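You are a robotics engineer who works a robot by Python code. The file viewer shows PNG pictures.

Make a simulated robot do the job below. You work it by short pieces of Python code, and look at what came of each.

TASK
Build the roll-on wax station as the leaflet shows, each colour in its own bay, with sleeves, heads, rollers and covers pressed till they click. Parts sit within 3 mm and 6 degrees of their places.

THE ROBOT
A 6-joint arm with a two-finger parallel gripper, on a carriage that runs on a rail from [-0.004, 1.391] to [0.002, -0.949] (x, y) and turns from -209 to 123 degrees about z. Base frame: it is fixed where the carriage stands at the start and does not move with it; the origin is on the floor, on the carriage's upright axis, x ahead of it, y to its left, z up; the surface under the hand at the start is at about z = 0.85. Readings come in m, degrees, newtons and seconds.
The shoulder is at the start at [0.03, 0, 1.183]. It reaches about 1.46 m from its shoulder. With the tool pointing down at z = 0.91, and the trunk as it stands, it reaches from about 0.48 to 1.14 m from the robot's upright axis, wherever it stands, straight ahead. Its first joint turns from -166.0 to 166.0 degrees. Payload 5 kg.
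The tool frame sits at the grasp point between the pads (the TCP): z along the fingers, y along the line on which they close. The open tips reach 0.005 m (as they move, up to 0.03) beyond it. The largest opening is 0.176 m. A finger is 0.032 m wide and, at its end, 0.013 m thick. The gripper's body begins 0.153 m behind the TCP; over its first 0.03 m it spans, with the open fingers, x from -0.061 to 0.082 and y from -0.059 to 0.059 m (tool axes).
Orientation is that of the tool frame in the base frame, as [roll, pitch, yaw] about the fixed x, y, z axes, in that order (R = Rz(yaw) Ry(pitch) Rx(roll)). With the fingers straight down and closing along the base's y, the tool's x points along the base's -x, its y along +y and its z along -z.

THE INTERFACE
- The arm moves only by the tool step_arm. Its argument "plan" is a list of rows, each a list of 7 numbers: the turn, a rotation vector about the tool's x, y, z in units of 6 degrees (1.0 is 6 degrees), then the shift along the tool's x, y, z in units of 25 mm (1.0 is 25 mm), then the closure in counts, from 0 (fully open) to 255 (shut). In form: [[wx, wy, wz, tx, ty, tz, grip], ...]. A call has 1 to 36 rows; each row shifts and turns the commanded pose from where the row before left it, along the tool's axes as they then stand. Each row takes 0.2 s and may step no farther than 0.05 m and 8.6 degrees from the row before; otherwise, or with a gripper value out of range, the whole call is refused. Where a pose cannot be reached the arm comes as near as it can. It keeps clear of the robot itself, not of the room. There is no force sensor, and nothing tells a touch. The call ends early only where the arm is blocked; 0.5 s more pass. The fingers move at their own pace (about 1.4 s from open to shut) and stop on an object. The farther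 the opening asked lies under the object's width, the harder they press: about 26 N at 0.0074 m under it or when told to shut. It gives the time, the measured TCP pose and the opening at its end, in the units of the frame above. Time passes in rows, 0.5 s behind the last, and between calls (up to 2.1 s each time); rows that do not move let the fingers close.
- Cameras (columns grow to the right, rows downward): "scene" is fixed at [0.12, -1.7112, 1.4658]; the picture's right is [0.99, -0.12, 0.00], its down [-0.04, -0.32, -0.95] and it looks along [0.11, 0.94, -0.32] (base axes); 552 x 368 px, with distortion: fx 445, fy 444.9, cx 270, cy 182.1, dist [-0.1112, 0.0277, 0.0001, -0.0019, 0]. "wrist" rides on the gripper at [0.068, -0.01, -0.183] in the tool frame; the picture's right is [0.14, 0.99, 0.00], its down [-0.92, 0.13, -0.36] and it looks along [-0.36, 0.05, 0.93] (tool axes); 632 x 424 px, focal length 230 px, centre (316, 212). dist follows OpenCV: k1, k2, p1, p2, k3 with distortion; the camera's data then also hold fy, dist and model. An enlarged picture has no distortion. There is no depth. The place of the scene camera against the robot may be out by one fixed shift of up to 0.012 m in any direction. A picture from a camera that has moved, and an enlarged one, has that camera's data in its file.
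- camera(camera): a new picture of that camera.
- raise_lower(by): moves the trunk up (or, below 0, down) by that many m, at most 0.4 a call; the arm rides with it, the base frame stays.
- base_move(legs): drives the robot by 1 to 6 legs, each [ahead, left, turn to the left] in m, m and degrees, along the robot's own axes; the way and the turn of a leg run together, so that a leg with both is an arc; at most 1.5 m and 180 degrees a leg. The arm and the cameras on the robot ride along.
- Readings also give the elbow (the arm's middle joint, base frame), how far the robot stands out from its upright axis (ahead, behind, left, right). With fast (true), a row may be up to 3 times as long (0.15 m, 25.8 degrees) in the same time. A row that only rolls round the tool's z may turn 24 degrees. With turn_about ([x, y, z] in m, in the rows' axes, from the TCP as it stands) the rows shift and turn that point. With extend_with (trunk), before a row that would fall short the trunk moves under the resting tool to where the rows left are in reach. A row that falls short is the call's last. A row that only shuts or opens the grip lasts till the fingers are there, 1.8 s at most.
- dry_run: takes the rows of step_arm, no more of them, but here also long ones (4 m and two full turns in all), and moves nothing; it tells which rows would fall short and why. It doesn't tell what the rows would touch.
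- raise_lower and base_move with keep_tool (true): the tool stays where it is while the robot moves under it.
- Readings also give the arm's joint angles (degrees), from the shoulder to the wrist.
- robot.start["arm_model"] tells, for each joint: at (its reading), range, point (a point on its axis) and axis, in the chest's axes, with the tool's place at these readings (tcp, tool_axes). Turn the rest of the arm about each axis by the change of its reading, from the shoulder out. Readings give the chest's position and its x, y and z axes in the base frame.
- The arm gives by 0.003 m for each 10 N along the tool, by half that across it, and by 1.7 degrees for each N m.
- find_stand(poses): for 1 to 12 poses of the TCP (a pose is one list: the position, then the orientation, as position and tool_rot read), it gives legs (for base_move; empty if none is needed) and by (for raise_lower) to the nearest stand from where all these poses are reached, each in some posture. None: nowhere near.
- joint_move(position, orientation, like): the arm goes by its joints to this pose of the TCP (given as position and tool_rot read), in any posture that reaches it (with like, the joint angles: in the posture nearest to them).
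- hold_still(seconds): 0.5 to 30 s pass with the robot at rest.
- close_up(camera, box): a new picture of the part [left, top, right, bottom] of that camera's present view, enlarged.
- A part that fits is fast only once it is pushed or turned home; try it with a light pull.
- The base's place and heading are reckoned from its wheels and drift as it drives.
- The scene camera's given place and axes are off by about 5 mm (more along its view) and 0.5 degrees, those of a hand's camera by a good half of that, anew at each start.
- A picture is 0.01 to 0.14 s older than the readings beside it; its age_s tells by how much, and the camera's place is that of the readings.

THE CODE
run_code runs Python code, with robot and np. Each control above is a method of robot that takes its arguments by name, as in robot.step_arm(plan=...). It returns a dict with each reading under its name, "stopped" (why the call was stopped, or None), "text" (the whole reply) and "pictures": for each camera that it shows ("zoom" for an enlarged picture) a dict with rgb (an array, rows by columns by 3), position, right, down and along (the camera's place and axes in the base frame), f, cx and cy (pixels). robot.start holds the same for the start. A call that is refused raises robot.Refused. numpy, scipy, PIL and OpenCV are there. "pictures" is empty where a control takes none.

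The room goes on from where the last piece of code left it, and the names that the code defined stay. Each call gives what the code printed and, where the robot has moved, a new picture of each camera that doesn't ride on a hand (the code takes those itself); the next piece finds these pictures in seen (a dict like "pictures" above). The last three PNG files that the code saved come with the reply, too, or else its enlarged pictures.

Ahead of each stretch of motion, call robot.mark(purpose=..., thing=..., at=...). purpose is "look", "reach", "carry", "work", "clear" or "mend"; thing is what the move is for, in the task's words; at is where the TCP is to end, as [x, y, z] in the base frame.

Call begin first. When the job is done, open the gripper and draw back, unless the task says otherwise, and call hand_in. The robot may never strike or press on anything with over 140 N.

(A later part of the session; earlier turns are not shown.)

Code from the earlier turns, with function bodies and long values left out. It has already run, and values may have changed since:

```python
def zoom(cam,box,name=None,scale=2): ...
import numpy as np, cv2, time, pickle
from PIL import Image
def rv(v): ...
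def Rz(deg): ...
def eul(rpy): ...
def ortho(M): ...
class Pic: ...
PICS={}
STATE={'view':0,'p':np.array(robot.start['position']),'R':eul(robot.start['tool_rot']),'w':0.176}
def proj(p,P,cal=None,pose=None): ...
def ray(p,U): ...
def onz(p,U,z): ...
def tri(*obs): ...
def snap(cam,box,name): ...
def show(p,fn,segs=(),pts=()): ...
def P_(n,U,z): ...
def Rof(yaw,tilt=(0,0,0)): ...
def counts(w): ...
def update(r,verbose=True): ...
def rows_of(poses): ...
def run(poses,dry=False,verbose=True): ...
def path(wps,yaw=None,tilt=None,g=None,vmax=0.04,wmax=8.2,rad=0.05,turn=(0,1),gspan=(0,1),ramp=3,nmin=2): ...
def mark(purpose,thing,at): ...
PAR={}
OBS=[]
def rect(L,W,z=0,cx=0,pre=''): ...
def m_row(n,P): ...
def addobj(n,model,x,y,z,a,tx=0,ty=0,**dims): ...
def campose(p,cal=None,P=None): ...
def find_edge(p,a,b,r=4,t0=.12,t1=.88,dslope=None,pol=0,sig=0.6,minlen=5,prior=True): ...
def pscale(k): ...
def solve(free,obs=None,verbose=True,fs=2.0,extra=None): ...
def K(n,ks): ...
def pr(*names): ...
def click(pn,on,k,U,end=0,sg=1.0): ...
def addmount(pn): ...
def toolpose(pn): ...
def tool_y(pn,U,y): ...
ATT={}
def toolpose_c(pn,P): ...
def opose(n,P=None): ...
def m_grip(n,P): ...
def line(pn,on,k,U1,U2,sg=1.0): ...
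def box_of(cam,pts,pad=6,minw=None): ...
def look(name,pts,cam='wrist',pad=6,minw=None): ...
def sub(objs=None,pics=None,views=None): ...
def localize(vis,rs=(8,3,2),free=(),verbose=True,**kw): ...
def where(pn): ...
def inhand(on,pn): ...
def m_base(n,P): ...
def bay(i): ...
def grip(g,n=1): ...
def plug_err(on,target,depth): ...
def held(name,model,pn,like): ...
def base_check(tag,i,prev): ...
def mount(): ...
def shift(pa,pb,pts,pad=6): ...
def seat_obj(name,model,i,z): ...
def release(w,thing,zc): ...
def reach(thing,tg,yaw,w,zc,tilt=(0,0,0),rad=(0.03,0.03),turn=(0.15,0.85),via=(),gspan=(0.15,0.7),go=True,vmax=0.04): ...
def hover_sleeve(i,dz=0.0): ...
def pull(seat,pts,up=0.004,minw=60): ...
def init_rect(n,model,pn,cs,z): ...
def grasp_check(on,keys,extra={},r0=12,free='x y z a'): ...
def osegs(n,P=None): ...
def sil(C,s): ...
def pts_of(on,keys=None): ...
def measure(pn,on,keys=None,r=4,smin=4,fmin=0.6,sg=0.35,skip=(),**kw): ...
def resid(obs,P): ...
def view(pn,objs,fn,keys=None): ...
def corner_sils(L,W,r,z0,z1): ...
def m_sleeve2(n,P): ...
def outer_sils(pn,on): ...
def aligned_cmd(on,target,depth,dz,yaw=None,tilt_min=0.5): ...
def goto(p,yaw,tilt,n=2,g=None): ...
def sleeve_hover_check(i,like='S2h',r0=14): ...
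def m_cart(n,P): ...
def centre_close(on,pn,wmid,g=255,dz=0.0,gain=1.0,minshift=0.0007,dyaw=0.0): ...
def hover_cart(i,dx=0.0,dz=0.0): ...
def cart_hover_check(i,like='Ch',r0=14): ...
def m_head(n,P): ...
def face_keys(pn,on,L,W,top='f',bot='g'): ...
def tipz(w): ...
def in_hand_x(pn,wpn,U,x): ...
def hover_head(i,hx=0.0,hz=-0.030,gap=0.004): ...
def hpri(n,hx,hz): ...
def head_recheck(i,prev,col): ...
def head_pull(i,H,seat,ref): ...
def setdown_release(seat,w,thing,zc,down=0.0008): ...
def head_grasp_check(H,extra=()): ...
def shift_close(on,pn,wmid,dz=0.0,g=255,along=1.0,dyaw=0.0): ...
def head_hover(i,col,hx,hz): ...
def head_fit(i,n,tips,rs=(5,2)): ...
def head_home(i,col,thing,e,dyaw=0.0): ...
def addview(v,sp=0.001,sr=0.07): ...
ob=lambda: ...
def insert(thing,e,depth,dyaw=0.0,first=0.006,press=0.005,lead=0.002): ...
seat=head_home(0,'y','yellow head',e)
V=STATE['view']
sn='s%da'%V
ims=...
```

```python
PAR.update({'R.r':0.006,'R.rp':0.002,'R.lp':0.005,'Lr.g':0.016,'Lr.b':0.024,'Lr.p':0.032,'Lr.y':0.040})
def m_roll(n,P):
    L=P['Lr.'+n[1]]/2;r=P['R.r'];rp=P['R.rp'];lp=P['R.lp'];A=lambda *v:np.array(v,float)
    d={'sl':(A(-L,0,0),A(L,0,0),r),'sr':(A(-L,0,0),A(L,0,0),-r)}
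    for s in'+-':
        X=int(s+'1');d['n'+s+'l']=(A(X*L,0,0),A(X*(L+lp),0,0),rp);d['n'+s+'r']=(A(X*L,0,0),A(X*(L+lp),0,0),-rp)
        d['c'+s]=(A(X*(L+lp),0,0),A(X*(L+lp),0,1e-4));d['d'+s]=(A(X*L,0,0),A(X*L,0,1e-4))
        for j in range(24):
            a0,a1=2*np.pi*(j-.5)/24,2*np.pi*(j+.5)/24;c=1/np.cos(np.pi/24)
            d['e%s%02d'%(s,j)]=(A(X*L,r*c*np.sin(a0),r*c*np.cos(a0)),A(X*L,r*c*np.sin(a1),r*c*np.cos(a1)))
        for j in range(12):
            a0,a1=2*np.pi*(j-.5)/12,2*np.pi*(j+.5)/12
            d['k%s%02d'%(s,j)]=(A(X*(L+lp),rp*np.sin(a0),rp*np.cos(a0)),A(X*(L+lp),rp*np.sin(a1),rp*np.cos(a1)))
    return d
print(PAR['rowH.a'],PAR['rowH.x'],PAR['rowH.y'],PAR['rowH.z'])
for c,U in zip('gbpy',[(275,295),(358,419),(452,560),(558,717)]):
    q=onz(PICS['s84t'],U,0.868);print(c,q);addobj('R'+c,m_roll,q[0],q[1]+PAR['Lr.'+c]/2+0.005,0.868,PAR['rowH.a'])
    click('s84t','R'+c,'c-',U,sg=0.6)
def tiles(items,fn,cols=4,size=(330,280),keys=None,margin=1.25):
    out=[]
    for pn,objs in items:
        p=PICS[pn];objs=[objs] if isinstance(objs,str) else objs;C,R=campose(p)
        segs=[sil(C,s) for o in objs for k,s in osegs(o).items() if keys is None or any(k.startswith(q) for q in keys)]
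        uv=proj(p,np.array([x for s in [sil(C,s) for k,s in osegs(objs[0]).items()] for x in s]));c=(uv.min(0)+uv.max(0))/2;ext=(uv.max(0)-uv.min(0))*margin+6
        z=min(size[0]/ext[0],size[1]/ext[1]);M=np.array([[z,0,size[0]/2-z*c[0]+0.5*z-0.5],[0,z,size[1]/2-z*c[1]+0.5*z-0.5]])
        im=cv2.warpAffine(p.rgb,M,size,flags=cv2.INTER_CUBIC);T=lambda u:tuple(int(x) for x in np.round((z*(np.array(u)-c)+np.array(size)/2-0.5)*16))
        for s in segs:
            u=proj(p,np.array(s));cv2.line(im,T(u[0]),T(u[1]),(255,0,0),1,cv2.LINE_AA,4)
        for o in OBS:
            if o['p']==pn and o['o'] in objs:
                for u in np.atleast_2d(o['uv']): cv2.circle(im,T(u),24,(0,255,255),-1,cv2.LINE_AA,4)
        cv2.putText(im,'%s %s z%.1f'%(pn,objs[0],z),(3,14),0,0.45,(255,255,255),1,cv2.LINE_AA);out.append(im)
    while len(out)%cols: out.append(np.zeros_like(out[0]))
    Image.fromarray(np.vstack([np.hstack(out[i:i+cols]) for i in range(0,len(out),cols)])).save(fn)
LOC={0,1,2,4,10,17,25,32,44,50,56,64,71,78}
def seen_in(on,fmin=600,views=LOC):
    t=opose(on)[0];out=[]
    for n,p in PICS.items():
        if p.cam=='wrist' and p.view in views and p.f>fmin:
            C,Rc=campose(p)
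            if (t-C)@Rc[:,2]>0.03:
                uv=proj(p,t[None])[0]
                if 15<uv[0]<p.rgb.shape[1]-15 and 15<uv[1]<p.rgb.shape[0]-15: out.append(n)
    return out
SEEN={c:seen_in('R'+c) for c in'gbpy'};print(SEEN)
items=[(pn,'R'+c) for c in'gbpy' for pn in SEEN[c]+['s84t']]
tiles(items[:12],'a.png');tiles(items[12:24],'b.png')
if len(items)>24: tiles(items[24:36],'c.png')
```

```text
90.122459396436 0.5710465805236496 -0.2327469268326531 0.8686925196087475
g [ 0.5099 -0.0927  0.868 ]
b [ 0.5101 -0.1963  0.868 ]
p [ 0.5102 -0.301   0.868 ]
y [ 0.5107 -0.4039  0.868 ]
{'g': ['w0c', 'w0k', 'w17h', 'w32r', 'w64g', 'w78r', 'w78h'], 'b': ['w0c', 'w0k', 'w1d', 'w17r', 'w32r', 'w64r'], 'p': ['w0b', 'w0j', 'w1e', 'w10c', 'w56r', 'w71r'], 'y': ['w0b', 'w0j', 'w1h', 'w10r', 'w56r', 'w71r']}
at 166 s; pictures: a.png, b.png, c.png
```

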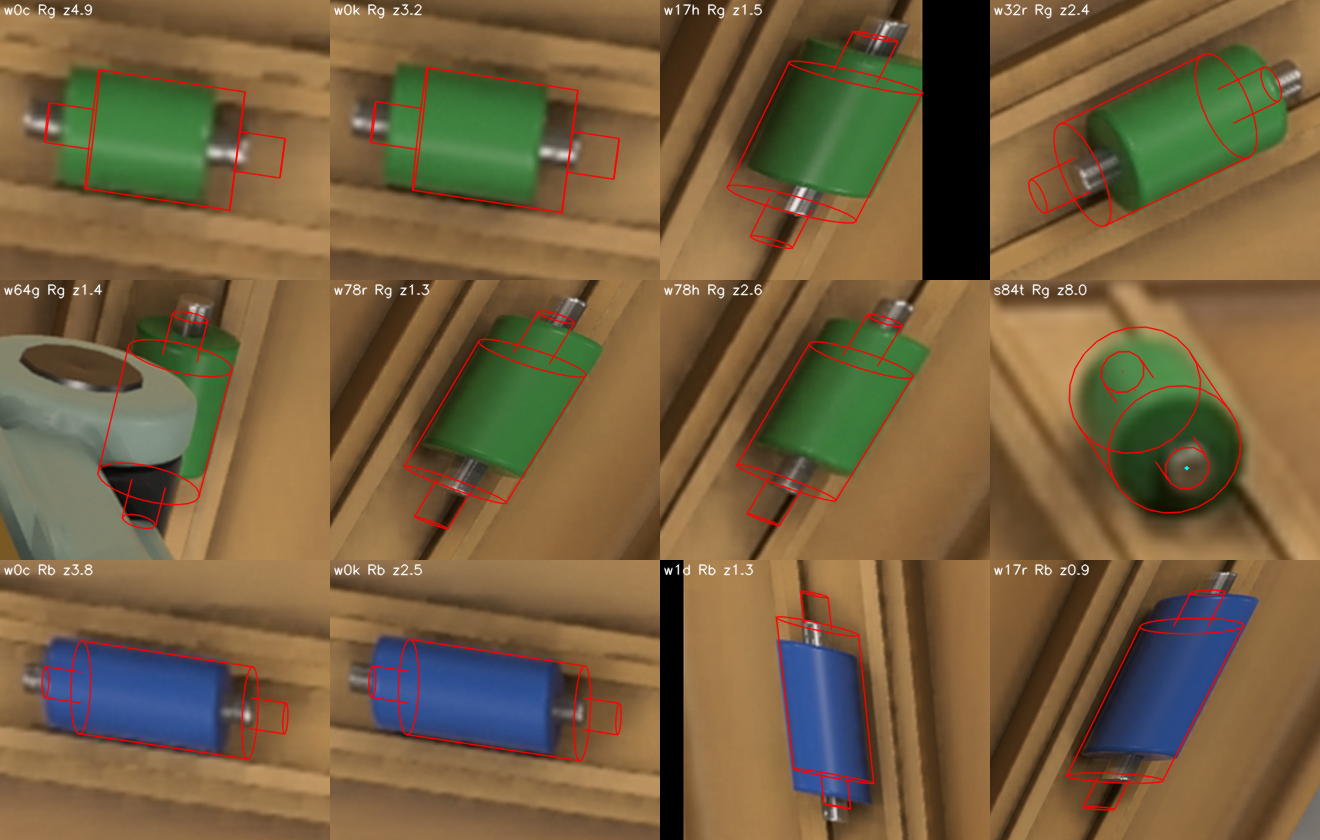

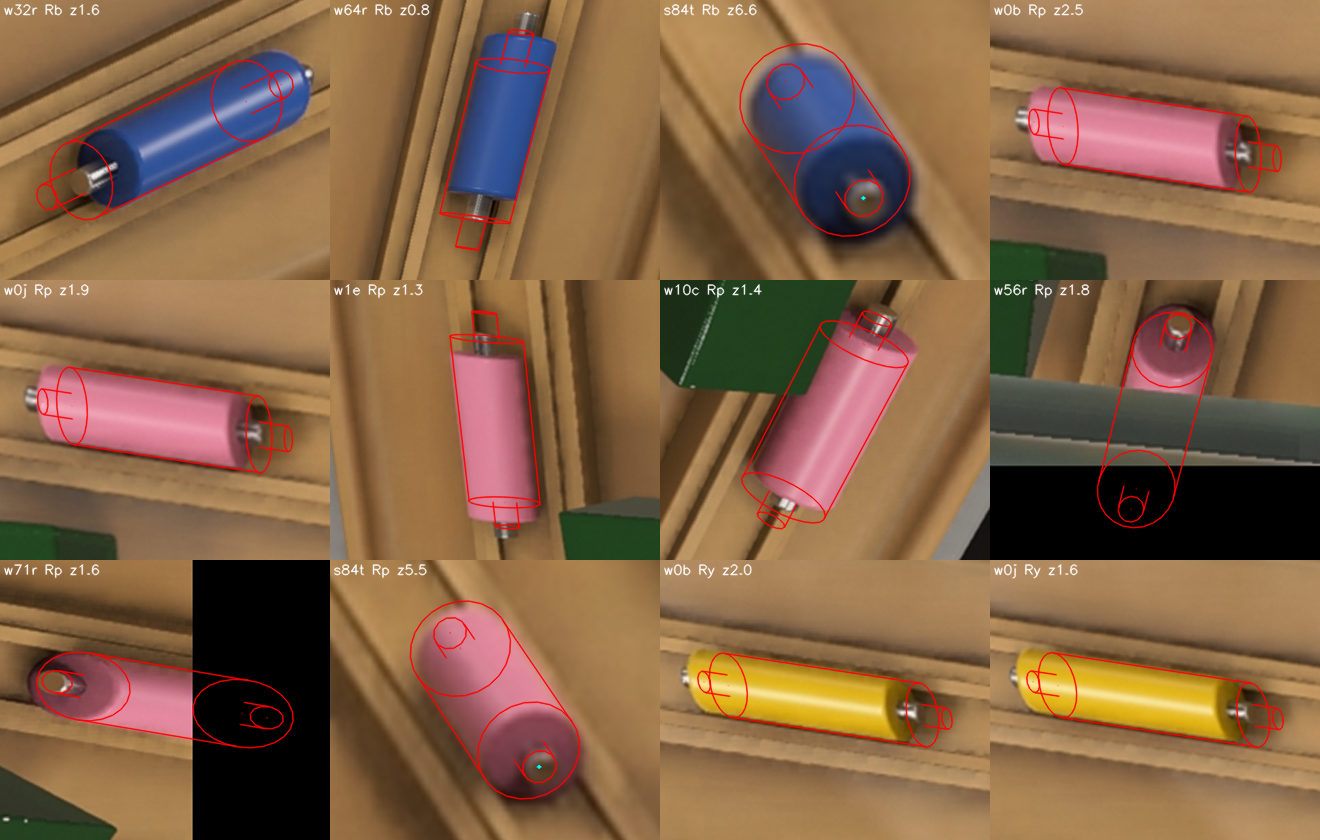

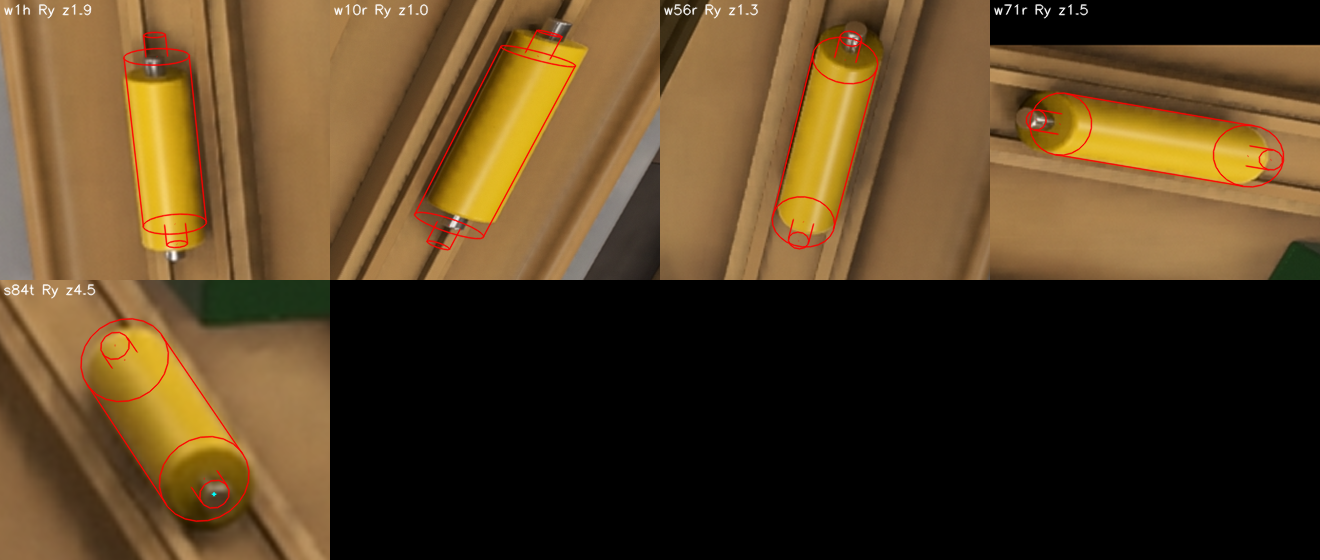

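```python
from scipy.spatial import ConvexHull
def roll_keys(pn,n):
    p=PICS[pn];C,R=campose(p);S=osegs(n);ks=[k for k in S if k[0]=='e']
    mid=proj(p,np.array([(S[k][0]+S[k][1])/2 for k in ks]));h=ConvexHull(mid);on=set(h.vertices)
    pins=[proj(p,np.array([x for k in S if k.startswith('k'+s) for x in S[k]]+[x for k in S if k.startswith('n'+s) for x in sil(C,S[k])])) for s in'+-']
    out=[]
    for i,k in enumerate(ks):
        if i not in on: continue
        j=int(k[2:]);nb=[ks.index('%s%02d'%(k[:2],(j+d)%24)) for d in(-1,1)]
        if not all(x in on for x in nb): continue
        if any(cv2.pointPolygonTest(cv2.convexHull(q.astype(np.float32)),tuple(float(x) for x in mid[i]),True)>-0.0012*p.f/np.linalg.norm(S[k][0]-C) for q in pins): continue
        out.append(k)
    return out
def roll_measure(pn,n,r=3,ends=True,sides=('sl','sr'),smin=4,**kw):
    OBS[:]=[o for o in OBS if not(o['p']==pn and o['o']==n and not o.get('pt'))]
    m=measure(pn,n,list(sides),r=r,smin=smin,**kw) if sides else []
    ks=roll_keys(pn,n) if ends else []
    if ks: m+=measure(pn,n,ks,r=r,smin=smin,t0=0,t1=1,minlen=3,sg=0.8,dslope=0.5)
    return m
USE={'g':['w0k','w17h','w32r','w78r','s84t'],'b':['w0k','w1d','w17r','w32r','w64r','s84t'],'p':['w0j','w1e','s84t'],'y':['w0j','w1h','w10r','w56r','w71r','s84t']}
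for c in'gbpy': PAR['R%s.y'%c]-=0.0037;PAR['R%s.z'%c]+=0.0003
RS=['R'+c for c in'gbpy']
for rr in(6,3,2):
    for c in'gbpy':
        for pn in USE[c]: roll_measure(pn,'R'+c,r=rr if PICS[pn].f>1000 and PICS[pn].cam=='wrist' else max(2,rr*0.6))
    solve([k for n_ in RS for k in K(n_,'x y z a')]+['R.r']+(['Lr.'+c for c in'gbpy'] if rr<6 else []),sub(RS),fs=max(2,rr),verbose=rr==2)
pr(*RS);print({k:round(PAR[k]*1000,2) for k in ['R.r']+['Lr.'+c for c in'gbpy']})
items=[(pn,'R'+c) for c in'gbpy' for pn in USE[c]]+[('w10c','Rp'),('w56r','Rp'),('w71r','Rp'),('w64g','Rg')]
tiles(items[:12],'a.png');tiles(items[12:24],'b.png')
```

```text
n 211 median px 0.26 rms 0.58 bad [('w10r', 'Ry', 'sl', [2.0, 1.8])]
Rg x=509.77(0.04) y=-82.86(0.02) z=868.35(0.06) a=90.11(0.27) tx=0.00 ty=0.00
Rb x=510.01(0.03) y=-182.90(0.02) z=868.47(0.05) a=89.84(0.15) tx=0.00 ty=0.00
Rp x=510.16(0.05) y=-283.30(0.05) z=868.67(0.09) a=90.11(0.33) tx=0.00 ty=0.00
Ry x=510.37(0.02) y=-382.98(0.03) z=868.65(0.03) a=89.99(0.10) tx=0.00 ty=0.00
{'R.r': np.float64(5.89), 'Lr.g': np.float64(15.87), 'Lr.b': np.float64(23.87), 'Lr.p': np.float64(31.21), 'Lr.y': np.float64(39.97)}
at 166 s; pictures: a.png, b.png
```

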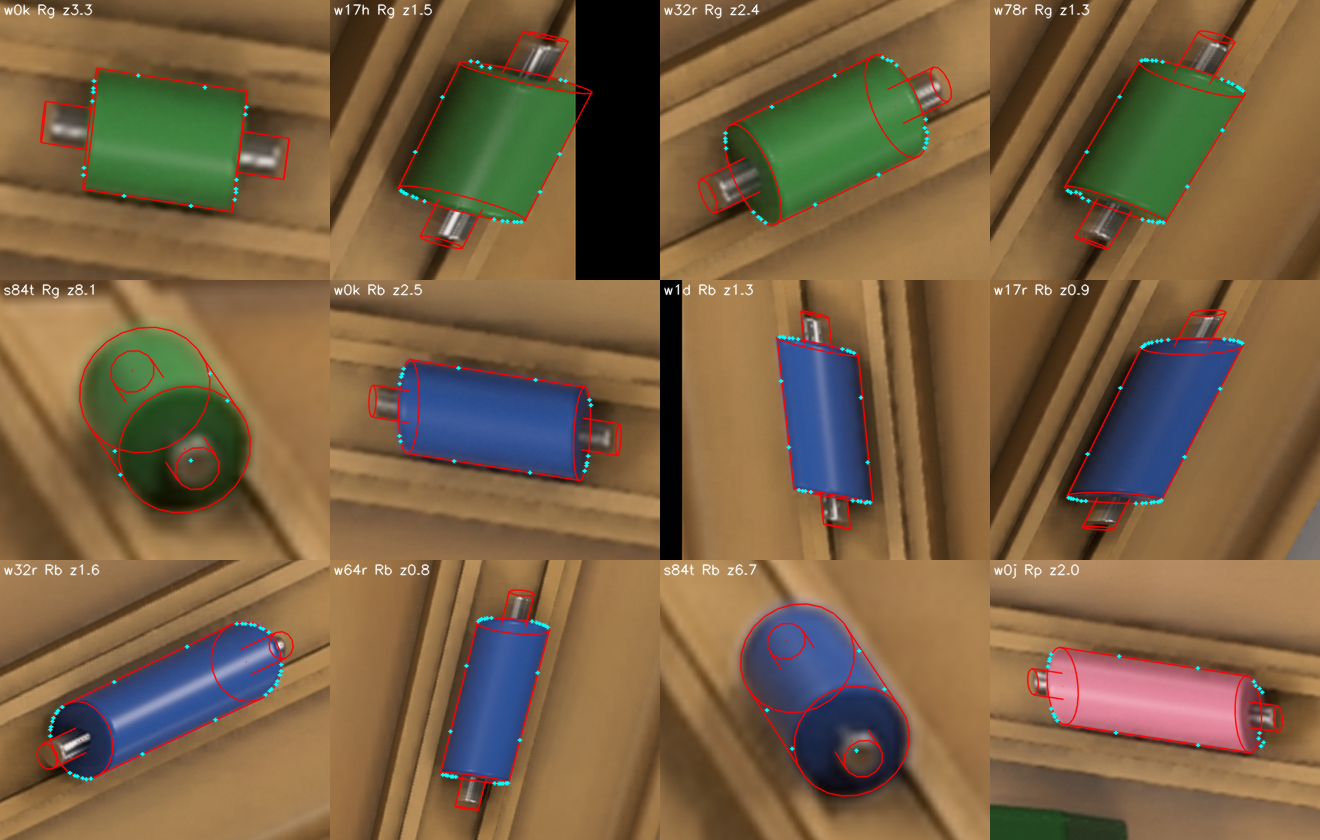

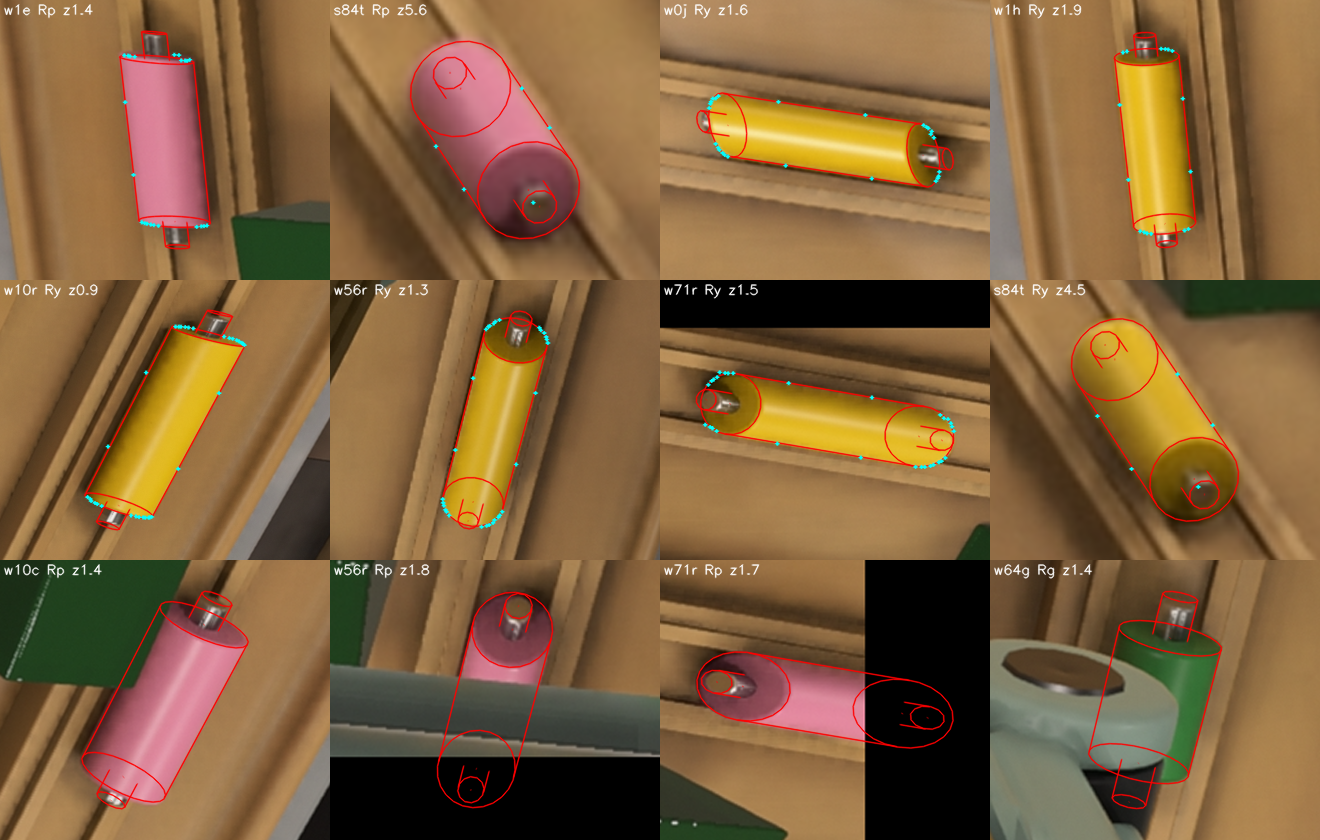

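```python
PAR.update({'R.r':0.00595,'R.lp':0.0045,'Lr.g':0.0159,'Lr.b':0.0239,'Lr.p':0.0319,'Lr.y':0.0399})
OBS[:]=[o for o in OBS if not(o['o'] in RS and o.get('pt'))]
solve([k for n_ in RS for k in K(n_,'x y z')],sub(RS));
for n_ in RS: PAR[n_+'.a']=PAR['rowH.a']
pr(*RS)
PAR.update({'V.W':0.0215,'V.H':0.026,'V.t':0.0015,'Lv.g':0.030,'Lv.b':0.038,'Lv.p':0.046,'Lv.y':0.054})
def m_cov(n,P):
    L=P['Lv.'+n[1]];W=P['V.W'];H=P['V.H'];d=rect(L,W,0,0,'t');d.update(rect(L,W,-H,0,'b'))
    for k,(A,B) in rect(L,W,0,0,'v').items(): d[k]=(A,A-[0,0,H])
    return d
for c,Us in zip('gbpy',[[(521,498),(597,493),(631,536),(556,541)],[(916,633),(1072,646),(1071,680),(911,665)],[(950,483),(1023,480),(1086,542),(1008,547)],[(613,196),(678,193),(730,252),(663,256)]]):
    Q=np.array([onz(PICS['s84t'],U,0.883) for U in Us]);print(c,Q.round(4).tolist())
    e1=(Q[1]-Q[0]+Q[2]-Q[3])/2;e2=(Q[0]-Q[3]+Q[1]-Q[2])/2;d=e1 if c=='b' else e2;print(np.linalg.norm(e1),np.linalg.norm(e2))
    addobj('V'+c,m_cov,*Q.mean(0),np.degrees(np.arctan2(d[1],d[0])))
VS=['V'+c for c in'gbpy'];pr(*VS)
SEENV={c:seen_in('V'+c) for c in'gbpy'};print(SEENV)
items=[(pn,'V'+c) for c in'gbpy' for pn in SEENV[c]+['s84t']]
tiles(items[:12],'a.png',margin=1.5);tiles(items[12:24],'b.png',margin=1.5)
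if len(items)>24: tiles(items[24:36],'c.png',margin=1.5)
```

```text
n 207 median px 0.32 rms 0.68 bad [('w1d', 'Rb', 'sl', [-1.3, -1.6]), ('w1e', 'Rp', 'e+07', [2.9, 3.3]), ('w1e', 'Rp', 'e+13', [3.2, 2.8])]
Rg x=509.74(0.04) y=-82.87(0.02) z=868.27(0.06) a=90.12(0.27) tx=0.00 ty=0.00
Rb x=509.97(0.03) y=-182.91(0.02) z=868.39(0.04) a=90.12(0.15) tx=0.00 ty=0.00
Rp x=510.17(0.04) y=-283.11(0.06) z=868.56(0.10) a=90.12(0.33) tx=0.00 ty=0.00
Ry x=510.39(0.02) y=-382.98(0.03) z=868.61(0.03) a=90.12(0.10) tx=0.00 ty=0.00
g [[0.5292, -0.2969, 0.883], [0.5501, -0.2959, 0.883], [0.5506, -0.3264, 0.883], [0.5304, -0.3274, 0.883]]
0.020544877390379704 0.03047912682184263
b [[0.6031, -0.3976, 0.883], [0.6388, -0.4104, 0.883], [0.6312, -0.4307, 0.883], [0.5954, -0.4169, 0.883]]
0.038099536346742686 0.021238655685395194
p [[0.6449, -0.3004, 0.883], [0.6648, -0.3007, 0.883], [0.6661, -0.3449, 0.883], [0.645, -0.3457, 0.883]]
0.02054731302692744 0.04472886478702614
y [[0.6214, -0.0593, 0.883], [0.6417, -0.0589, 0.883], [0.6415, -0.1134, 0.883], [0.6209, -0.1144, 0.883]]
0.020468416890784703 0.05482542030011484
Vg x=540.07 y=-311.64 z=883.00 a=91.54 tx=0.00 ty=0.00
Vb x=617.10 y=-413.91 z=883.00 a=-20.32 tx=0.00 ty=0.00
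Vp x=655.20 y=-322.94 z=883.00 a=90.88 tx=0.00 ty=0.00
Vy x=631.37 y=-86.51 z=883.00 a=89.59 tx=0.00 ty=0.00
{'g': ['w0b', 'w0e', 'w0j', 'w1e', 'w2d', 'w10c', 'w56r', 'w71r'], 'b': ['w0b', 'w0e', 'w1h', 'w1L', 'w10b', 'w56b', 'w71r', 'w71c'], 'p': ['w0e', 'w0f', 'w1h', 'w1L', 'w4f', 'w56b', 'w71c'], 'y': ['w0c', 'w0i', 'w17y', 'w32c', 'w64y', 'w78y', 'w78h', 'w78c']}
at 166 s; pictures: a.png, b.png, c.png
```

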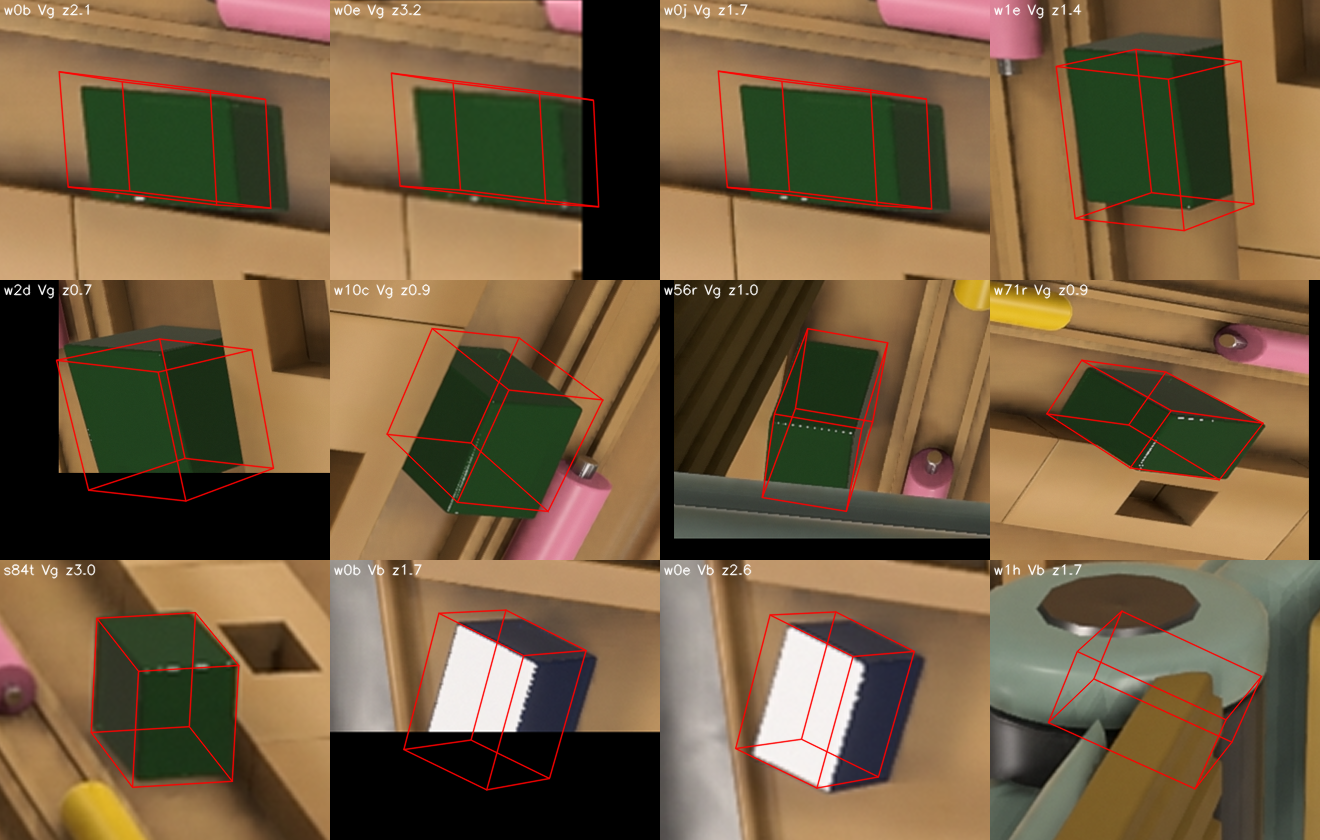

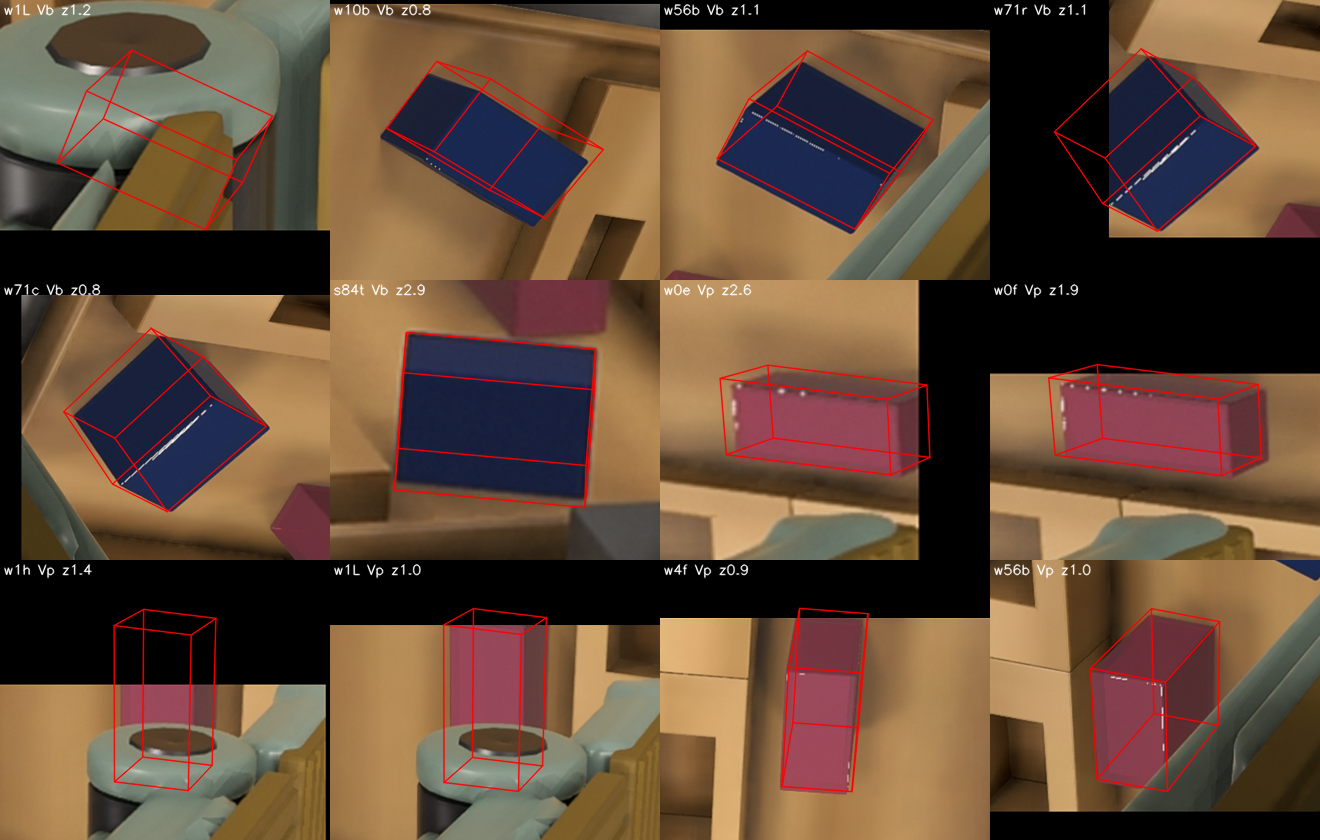

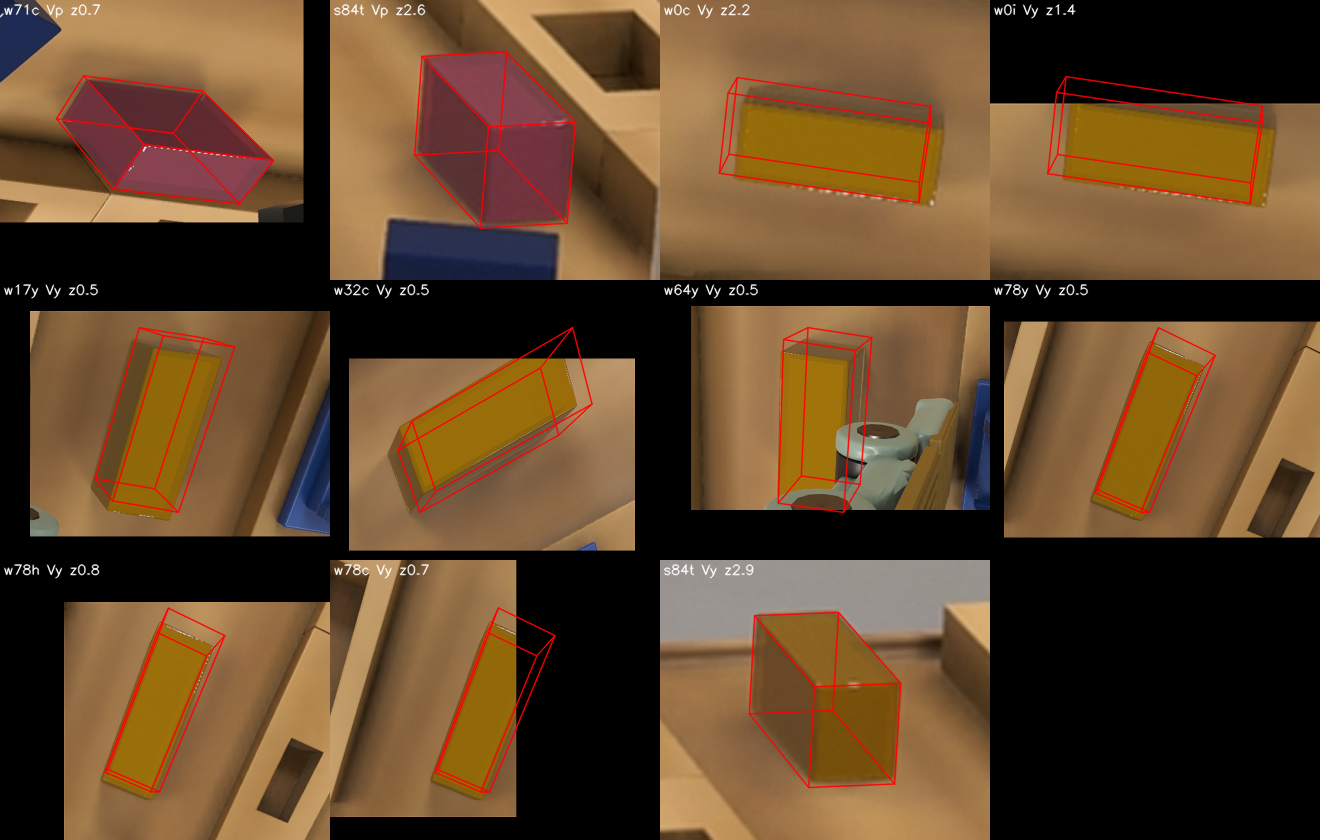

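```python
def hull_keys(pn,n,pre='tbv'):
    p=PICS[pn];C,R=campose(p);S={k:s for k,s in osegs(n).items() if k[0] in pre};uv={k:proj(p,np.array(s[:2])) for k,s in S.items()}
    H=cv2.convexHull(np.vstack(list(uv.values())).astype(np.float32))
    return [k for k,u in uv.items() if abs(cv2.pointPolygonTest(H,tuple(float(x) for x in u.mean(0)),True))<0.05]
def cov_measure(pn,n,r=3,skip=(),smin=4,**kw):
    OBS[:]=[o for o in OBS if not(o['p']==pn and o['o']==n and not o.get('pt'))]
    ks=[k for k in hull_keys(pn,n) if not any(k.startswith(s) for s in skip)]
    return measure(pn,n,ks,r=r,smin=smin,**kw) if ks else []
Cs=campose(PICS['s84t'])[0]
for v in VS:
    t=opose(v)[0];d=(t-Cs)/(t-Cs)[1];t=t+d*0.0038
    for k,x in zip('xyz',t): PAR[v+'.'+k]=x
PAR['V.H']=0.0245;PAR['V.W']=0.0205
USEV={'g':['w0j','w1e','w2d','w10c','w71r','s84t'],'b':['w0e','w10b','w56b','w71c','s84t'],'p':['w0f','w4f','w71c','s84t'],'y':['w0c','w17y','w32c','w78y','s84t']}
SK={('w1e','g'):['b'],('w2d','g'):['b'],('w10c','g'):['b'],('w71r','g'):['b']}
for rr in(6,3,2):
    for c in'gbpy':
        for pn in USEV[c]: cov_measure(pn,'V'+c,r=rr if PICS[pn].f>1000 and PICS[pn].cam=='wrist' else max(2,rr*0.6),skip=SK.get((pn,c),()))
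    solve([k for n_ in VS for k in K(n_,'x y z a')]+['V.W','V.H']+(['Lv.'+c for c in'gbpy'] if rr<6 else []),sub(VS),fs=max(2,rr),verbose=rr==2)
pr(*VS);print({k:round(PAR[k]*1000,2) for k in ['V.W','V.H']+['Lv.'+c for c in'gbpy']})
items=[(pn,'V'+c) for c in'gbpy' for pn in USEV[c]]
tiles(items[:12],'a.png');tiles(items[12:24],'b.png')
```

```text
n 102 median px 0.25 rms 0.49 bad [('w56b', 'Vb', 'b-l', [1.6, -0.2]), ('w17y', 'Vy', 't+l', [-0.2, -1.5]), ('w78y', 'Vy', 't-l', [-1.2, -2.2])]
Vg x=541.17(0.03) y=-307.88(0.03) z=881.82(0.04) a=93.23(0.18) tx=0.00 ty=0.00
Vb x=618.41(0.02) y=-410.58(0.03) z=881.87(0.04) a=-21.07(0.11) tx=0.00 ty=0.00
Vp x=656.41(0.03) y=-320.55(0.06) z=881.79(0.05) a=90.90(0.11) tx=0.00 ty=0.00
Vy x=632.70(0.02) y=-82.67(0.02) z=881.73(0.06) a=90.14(0.06) tx=0.00 ty=0.00
{'V.W': np.float64(20.83), 'V.H': np.float64(24.94), 'Lv.g': np.float64(29.82), 'Lv.b': np.float64(37.91), 'Lv.p': np.float64(46.02), 'Lv.y': np.float64(54.09)}
at 166 s; pictures: a.png, b.png
```

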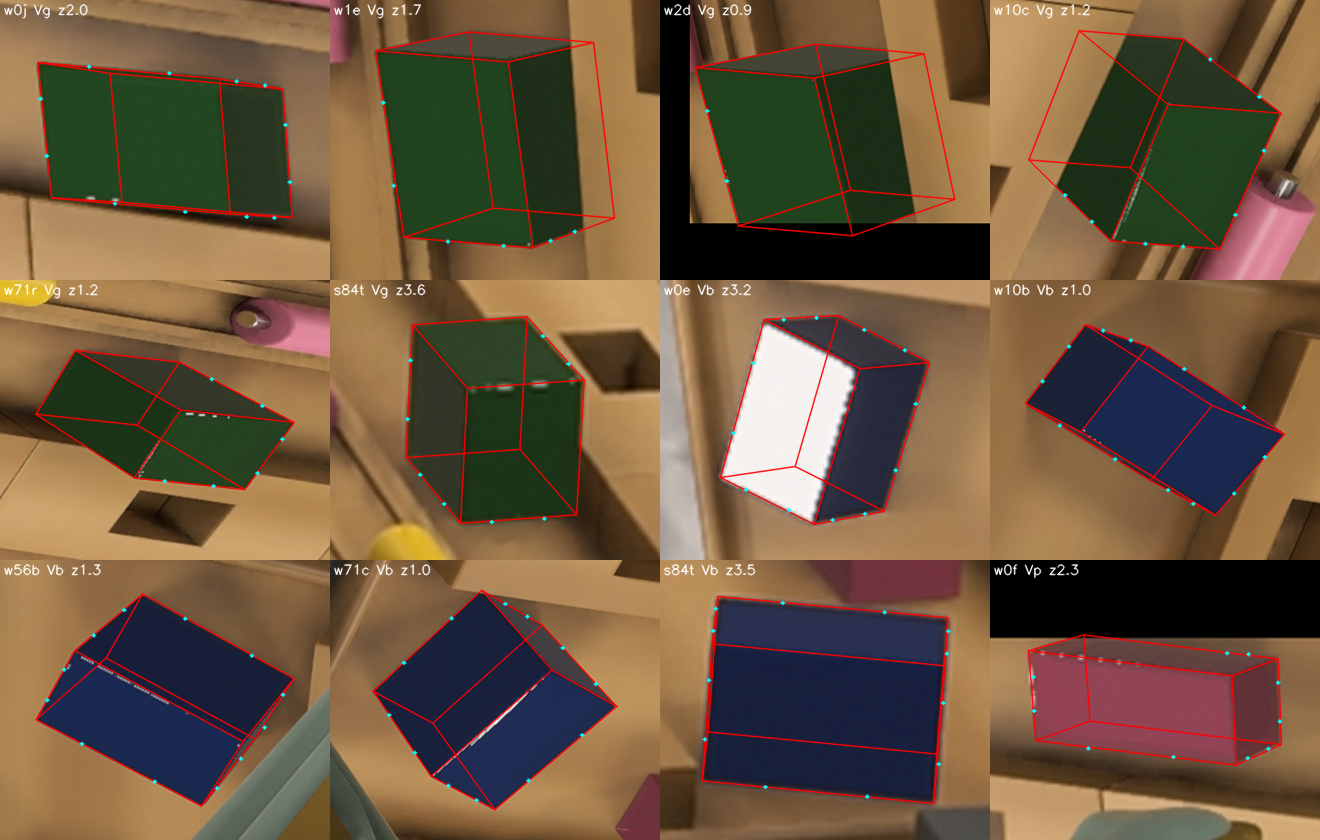

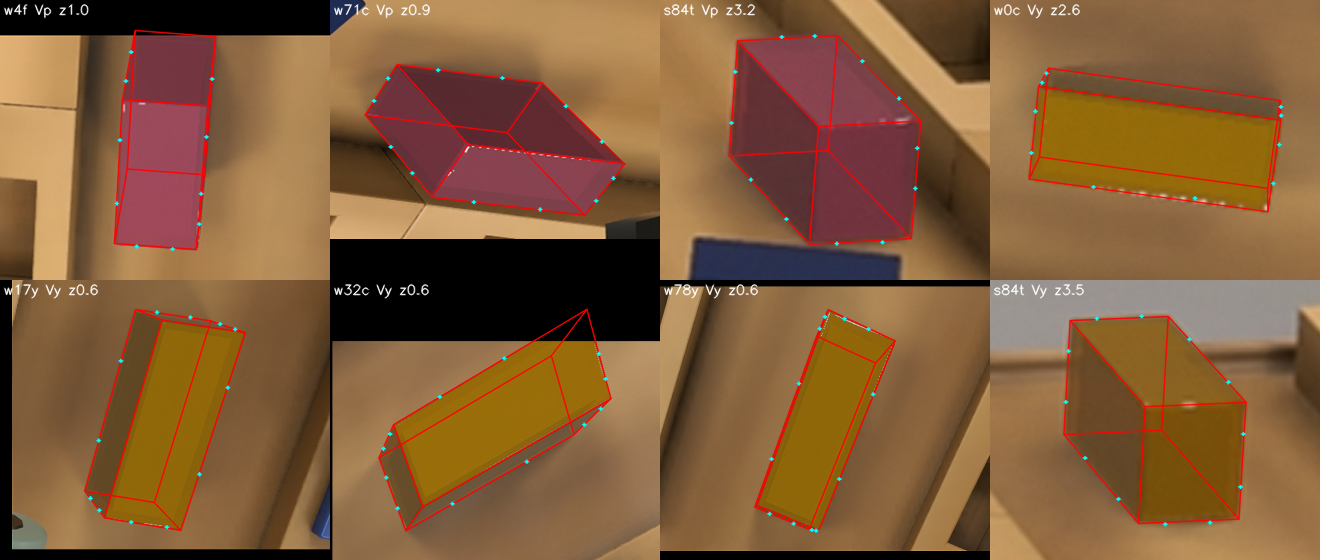

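```python
print([round(tipz(w)*1000,2) for w in(0,0.006,0.012,0.018,0.022,0.03)])
PAR.update({'V.W':0.0209,'V.H':0.025,'Lv.g':0.0299,'Lv.b':0.0379,'Lv.p':0.0459,'Lv.y':0.0539})
def roll_grasp_check(c,holes=()):
    n='R'+c;V=STATE['view'];w='w%d'%V;snap('wrist',None,w);t=opose(n)[0];look(w+'a',np.array([t+[x,y,0] for x in(-.012,.012) for y in(-.026,.026)]));fv=addview(V)
    for j,h in enumerate(holes): look(w+'x%d'%j,pts_of('rowH',[h]),minw=105)
    for rr in(14,5,2):
        m=roll_measure(w+'a',n,r=rr,ends=rr<10,prior=rr<10,smin=3)
        for j,h in enumerate(holes): measure(w+'x%d'%j,'rowH',[h],r=rr,smin=3)
        solve(fv,sub(views=[V]),fs=max(2,rr),verbose=rr==2)
    print(len(m),m[:2]);where(w);inhand(n,w);view(w+'a',[n],'b.png',['s','e','k']);show(w,'a.png')
    sn='s%da'%V;look(sn,np.r_[pts_of(n,['e']),[t+[0,0,0.03]]],'scene',minw=56,pad=2);addobj('Gn',m_grip,0,0,0,0,w=STATE['w'],tip=tipz(STATE['w'])+0.0004);ATT['Gn']=w;view(sn,[n,'Gn'],'c.png',['e-','tip','side'])
t=opose('Ry')[0];tg=t+[0,0,-0.0015+tipz(0.022)]-np.array([0.0005,-0.0005,0])
reach('yellow roller',tg,270.0,0.022,1.065,rad=(0.015,0.12))
roll_grasp_check('y',['h0'])
```

```text
[np.float64(26.37), np.float64(27.24), np.float64(28.0), np.float64(28.64), np.float64(29.01), np.float64(29.61)]
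v85 t=169.8 stopped: None pos [ 0.5098 -0.3836  0.8947] meas-cmd mm [-0.1 -1.1 -1.4] rot err [-0.   0.1  0.3] w 0.0233 j [38.6, 38.2, 0.0, 125.1, -0.1, 16.8, -128.7] chest [0.0007, 0.0006, 1.1838]
n 19 median px 0.11 rms 0.14 bad []
15 ['sl', 'sr']
w85 tool [ 510.7 -384.4  894.8] minus cmd [ 0.8 -1.9 -1.3] rot [0.05 0.   0.23]
Ry in hand frame mm [ -1.4  -0.3 -26.2] yaw 179.89 tilt [ 0.   -0.05]
at 170 s; pictures: scene, b.png, a.png, c.png
```

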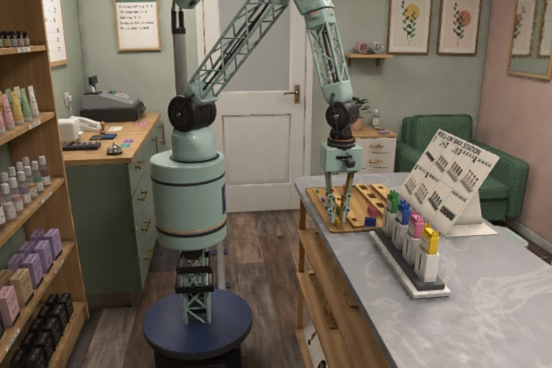

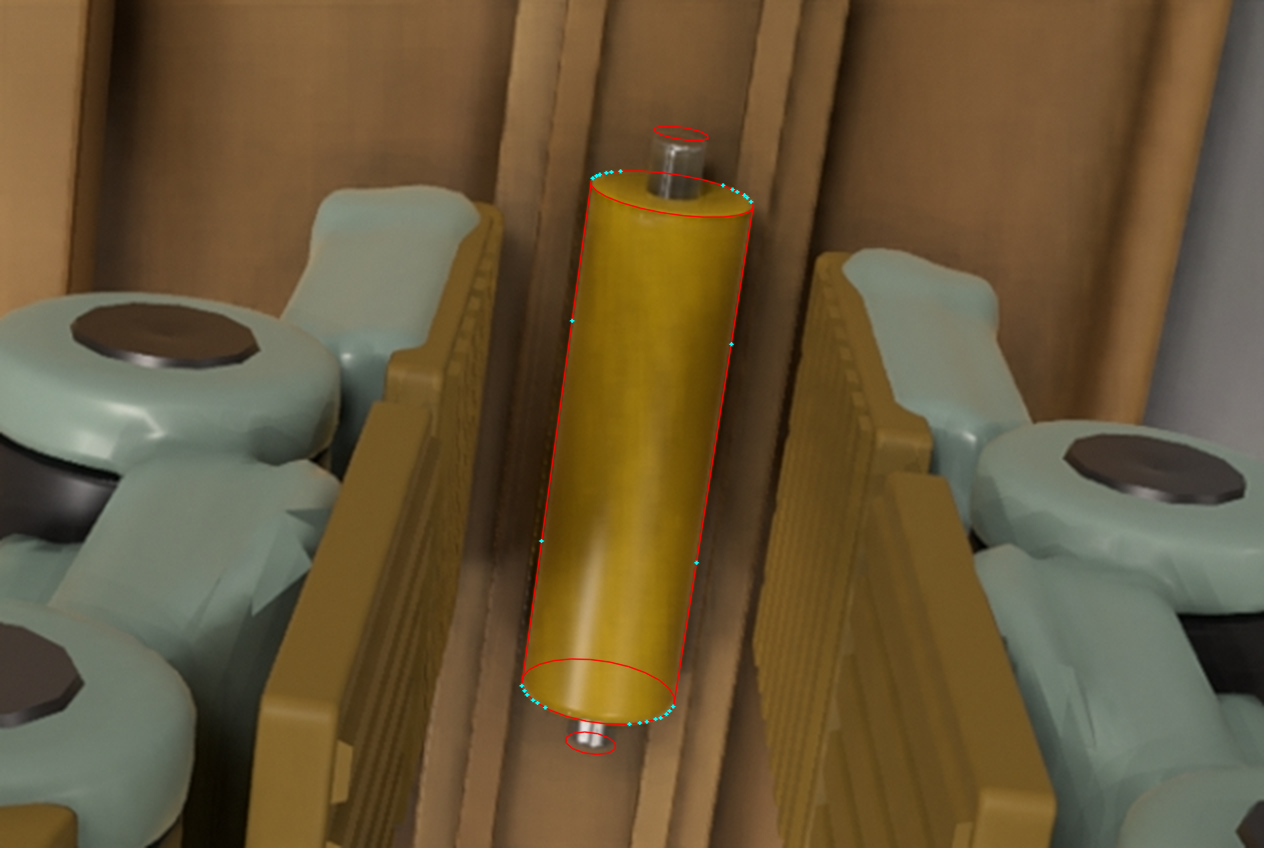

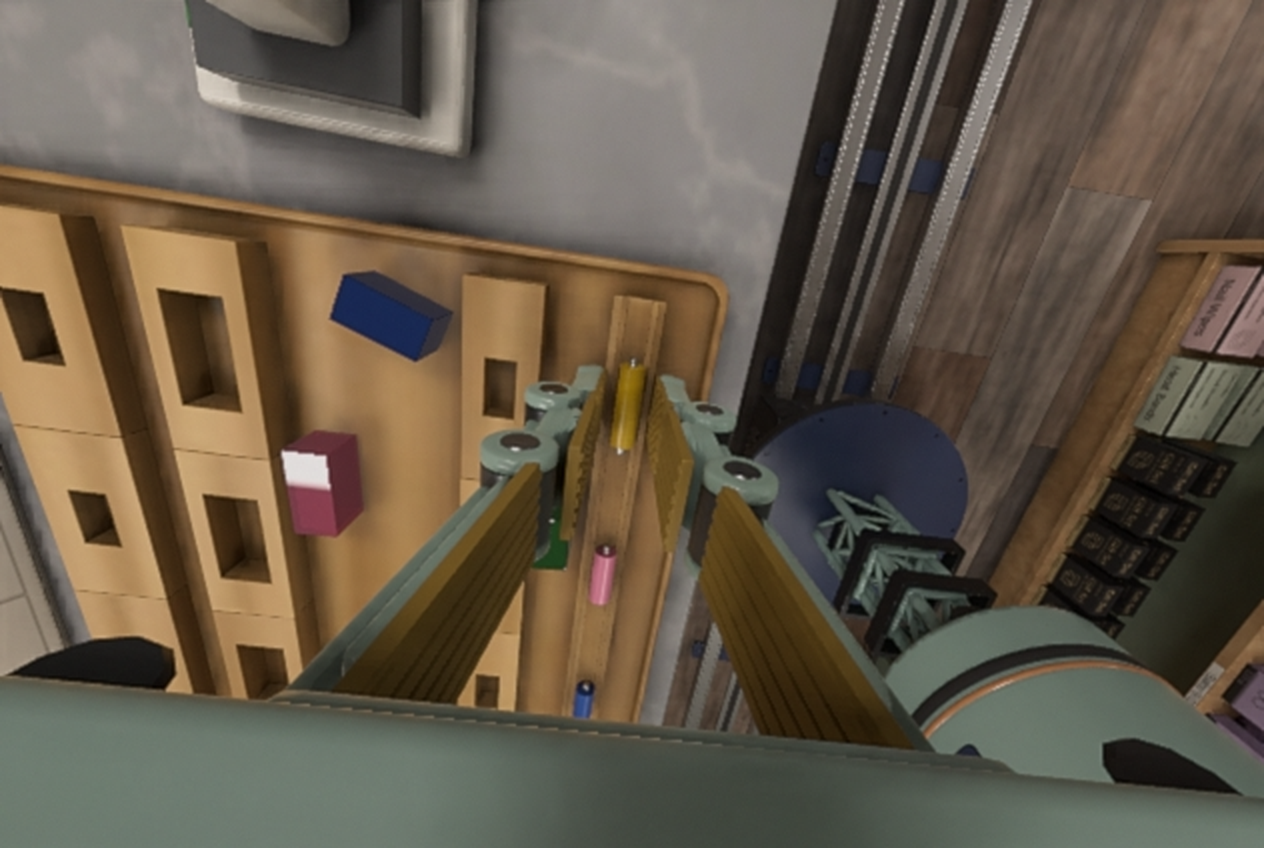

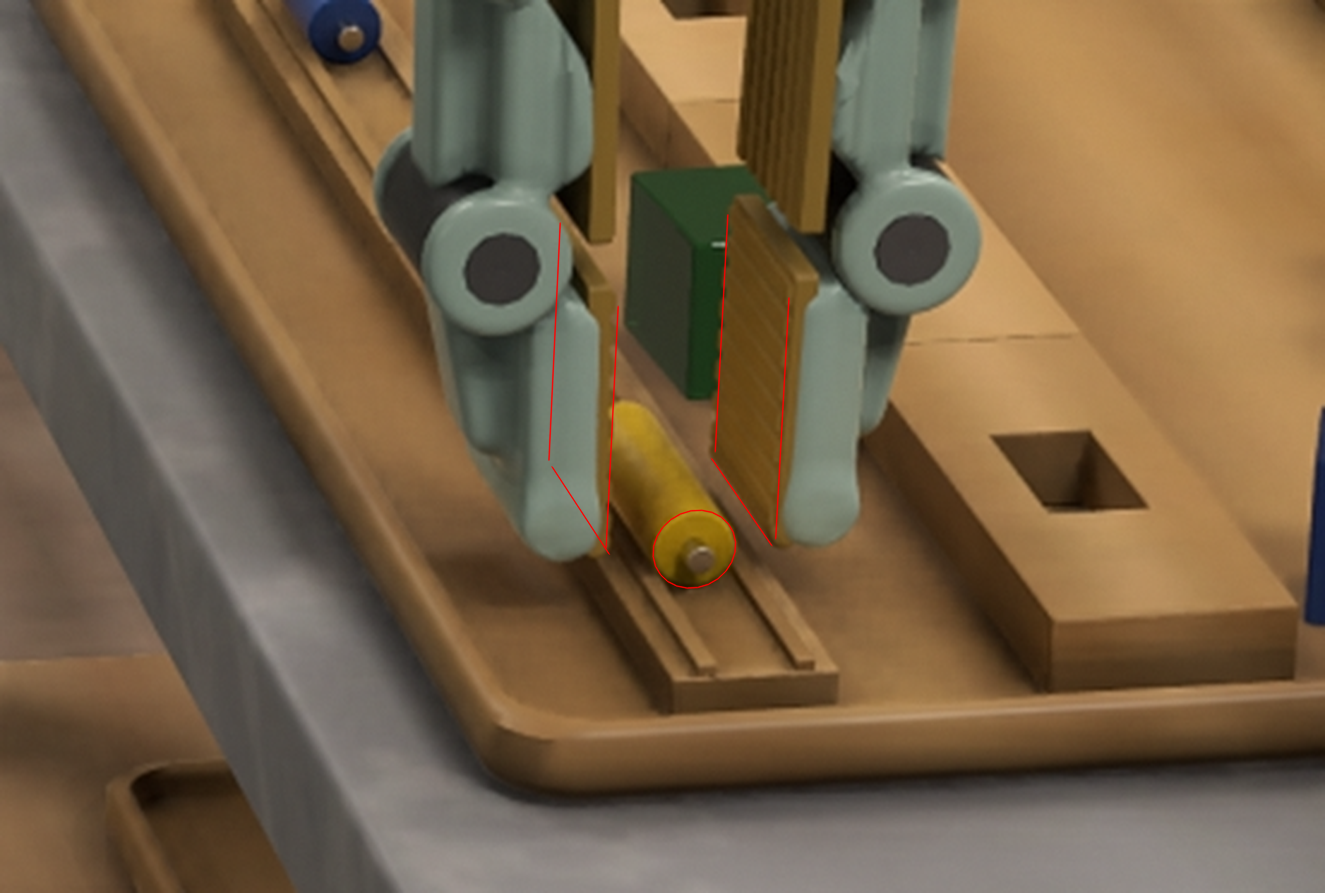

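```python
look('w85b',pts_of('Vb',['t','b']));look('w85p',pts_of('Vp',['t','b']));look('w85r',np.r_[pts_of('Rp',['e']),pts_of('Vg',['t'])])
shift_close('Ry','w85',0.017,dz=-0.0014,along=0)
V=STATE['view'];look('s%da'%V,np.r_[pts_of('Ry',['e']),[opose('Ry')[0]+[0,0,0.03]]],'scene',minw=56,pad=2);view('s%da'%V,['Ry'],'c.png',['e-'])
t=opose('Ry')[0];look('w%da'%V,np.array([t+[x,y,0] for x in(-.012,.012) for y in(-.026,.026)]));view('w%da'%V,['Ry'],'a.png',['s','e','k'])
```

```text
v86 t=170.6 stopped: None pos [ 0.5096 -0.3844  0.8944] meas-cmd mm [-0.  -1.9 -0.3] rot err [-0.   0.1  0.3] w 0.0121 j [38.6, 38.3, 0.0, 125.1, -0.1, 16.6, -128.8] chest [0.0009, 0.0006, 1.1838]
at 171 s; pictures: scene, c.png, a.png
```

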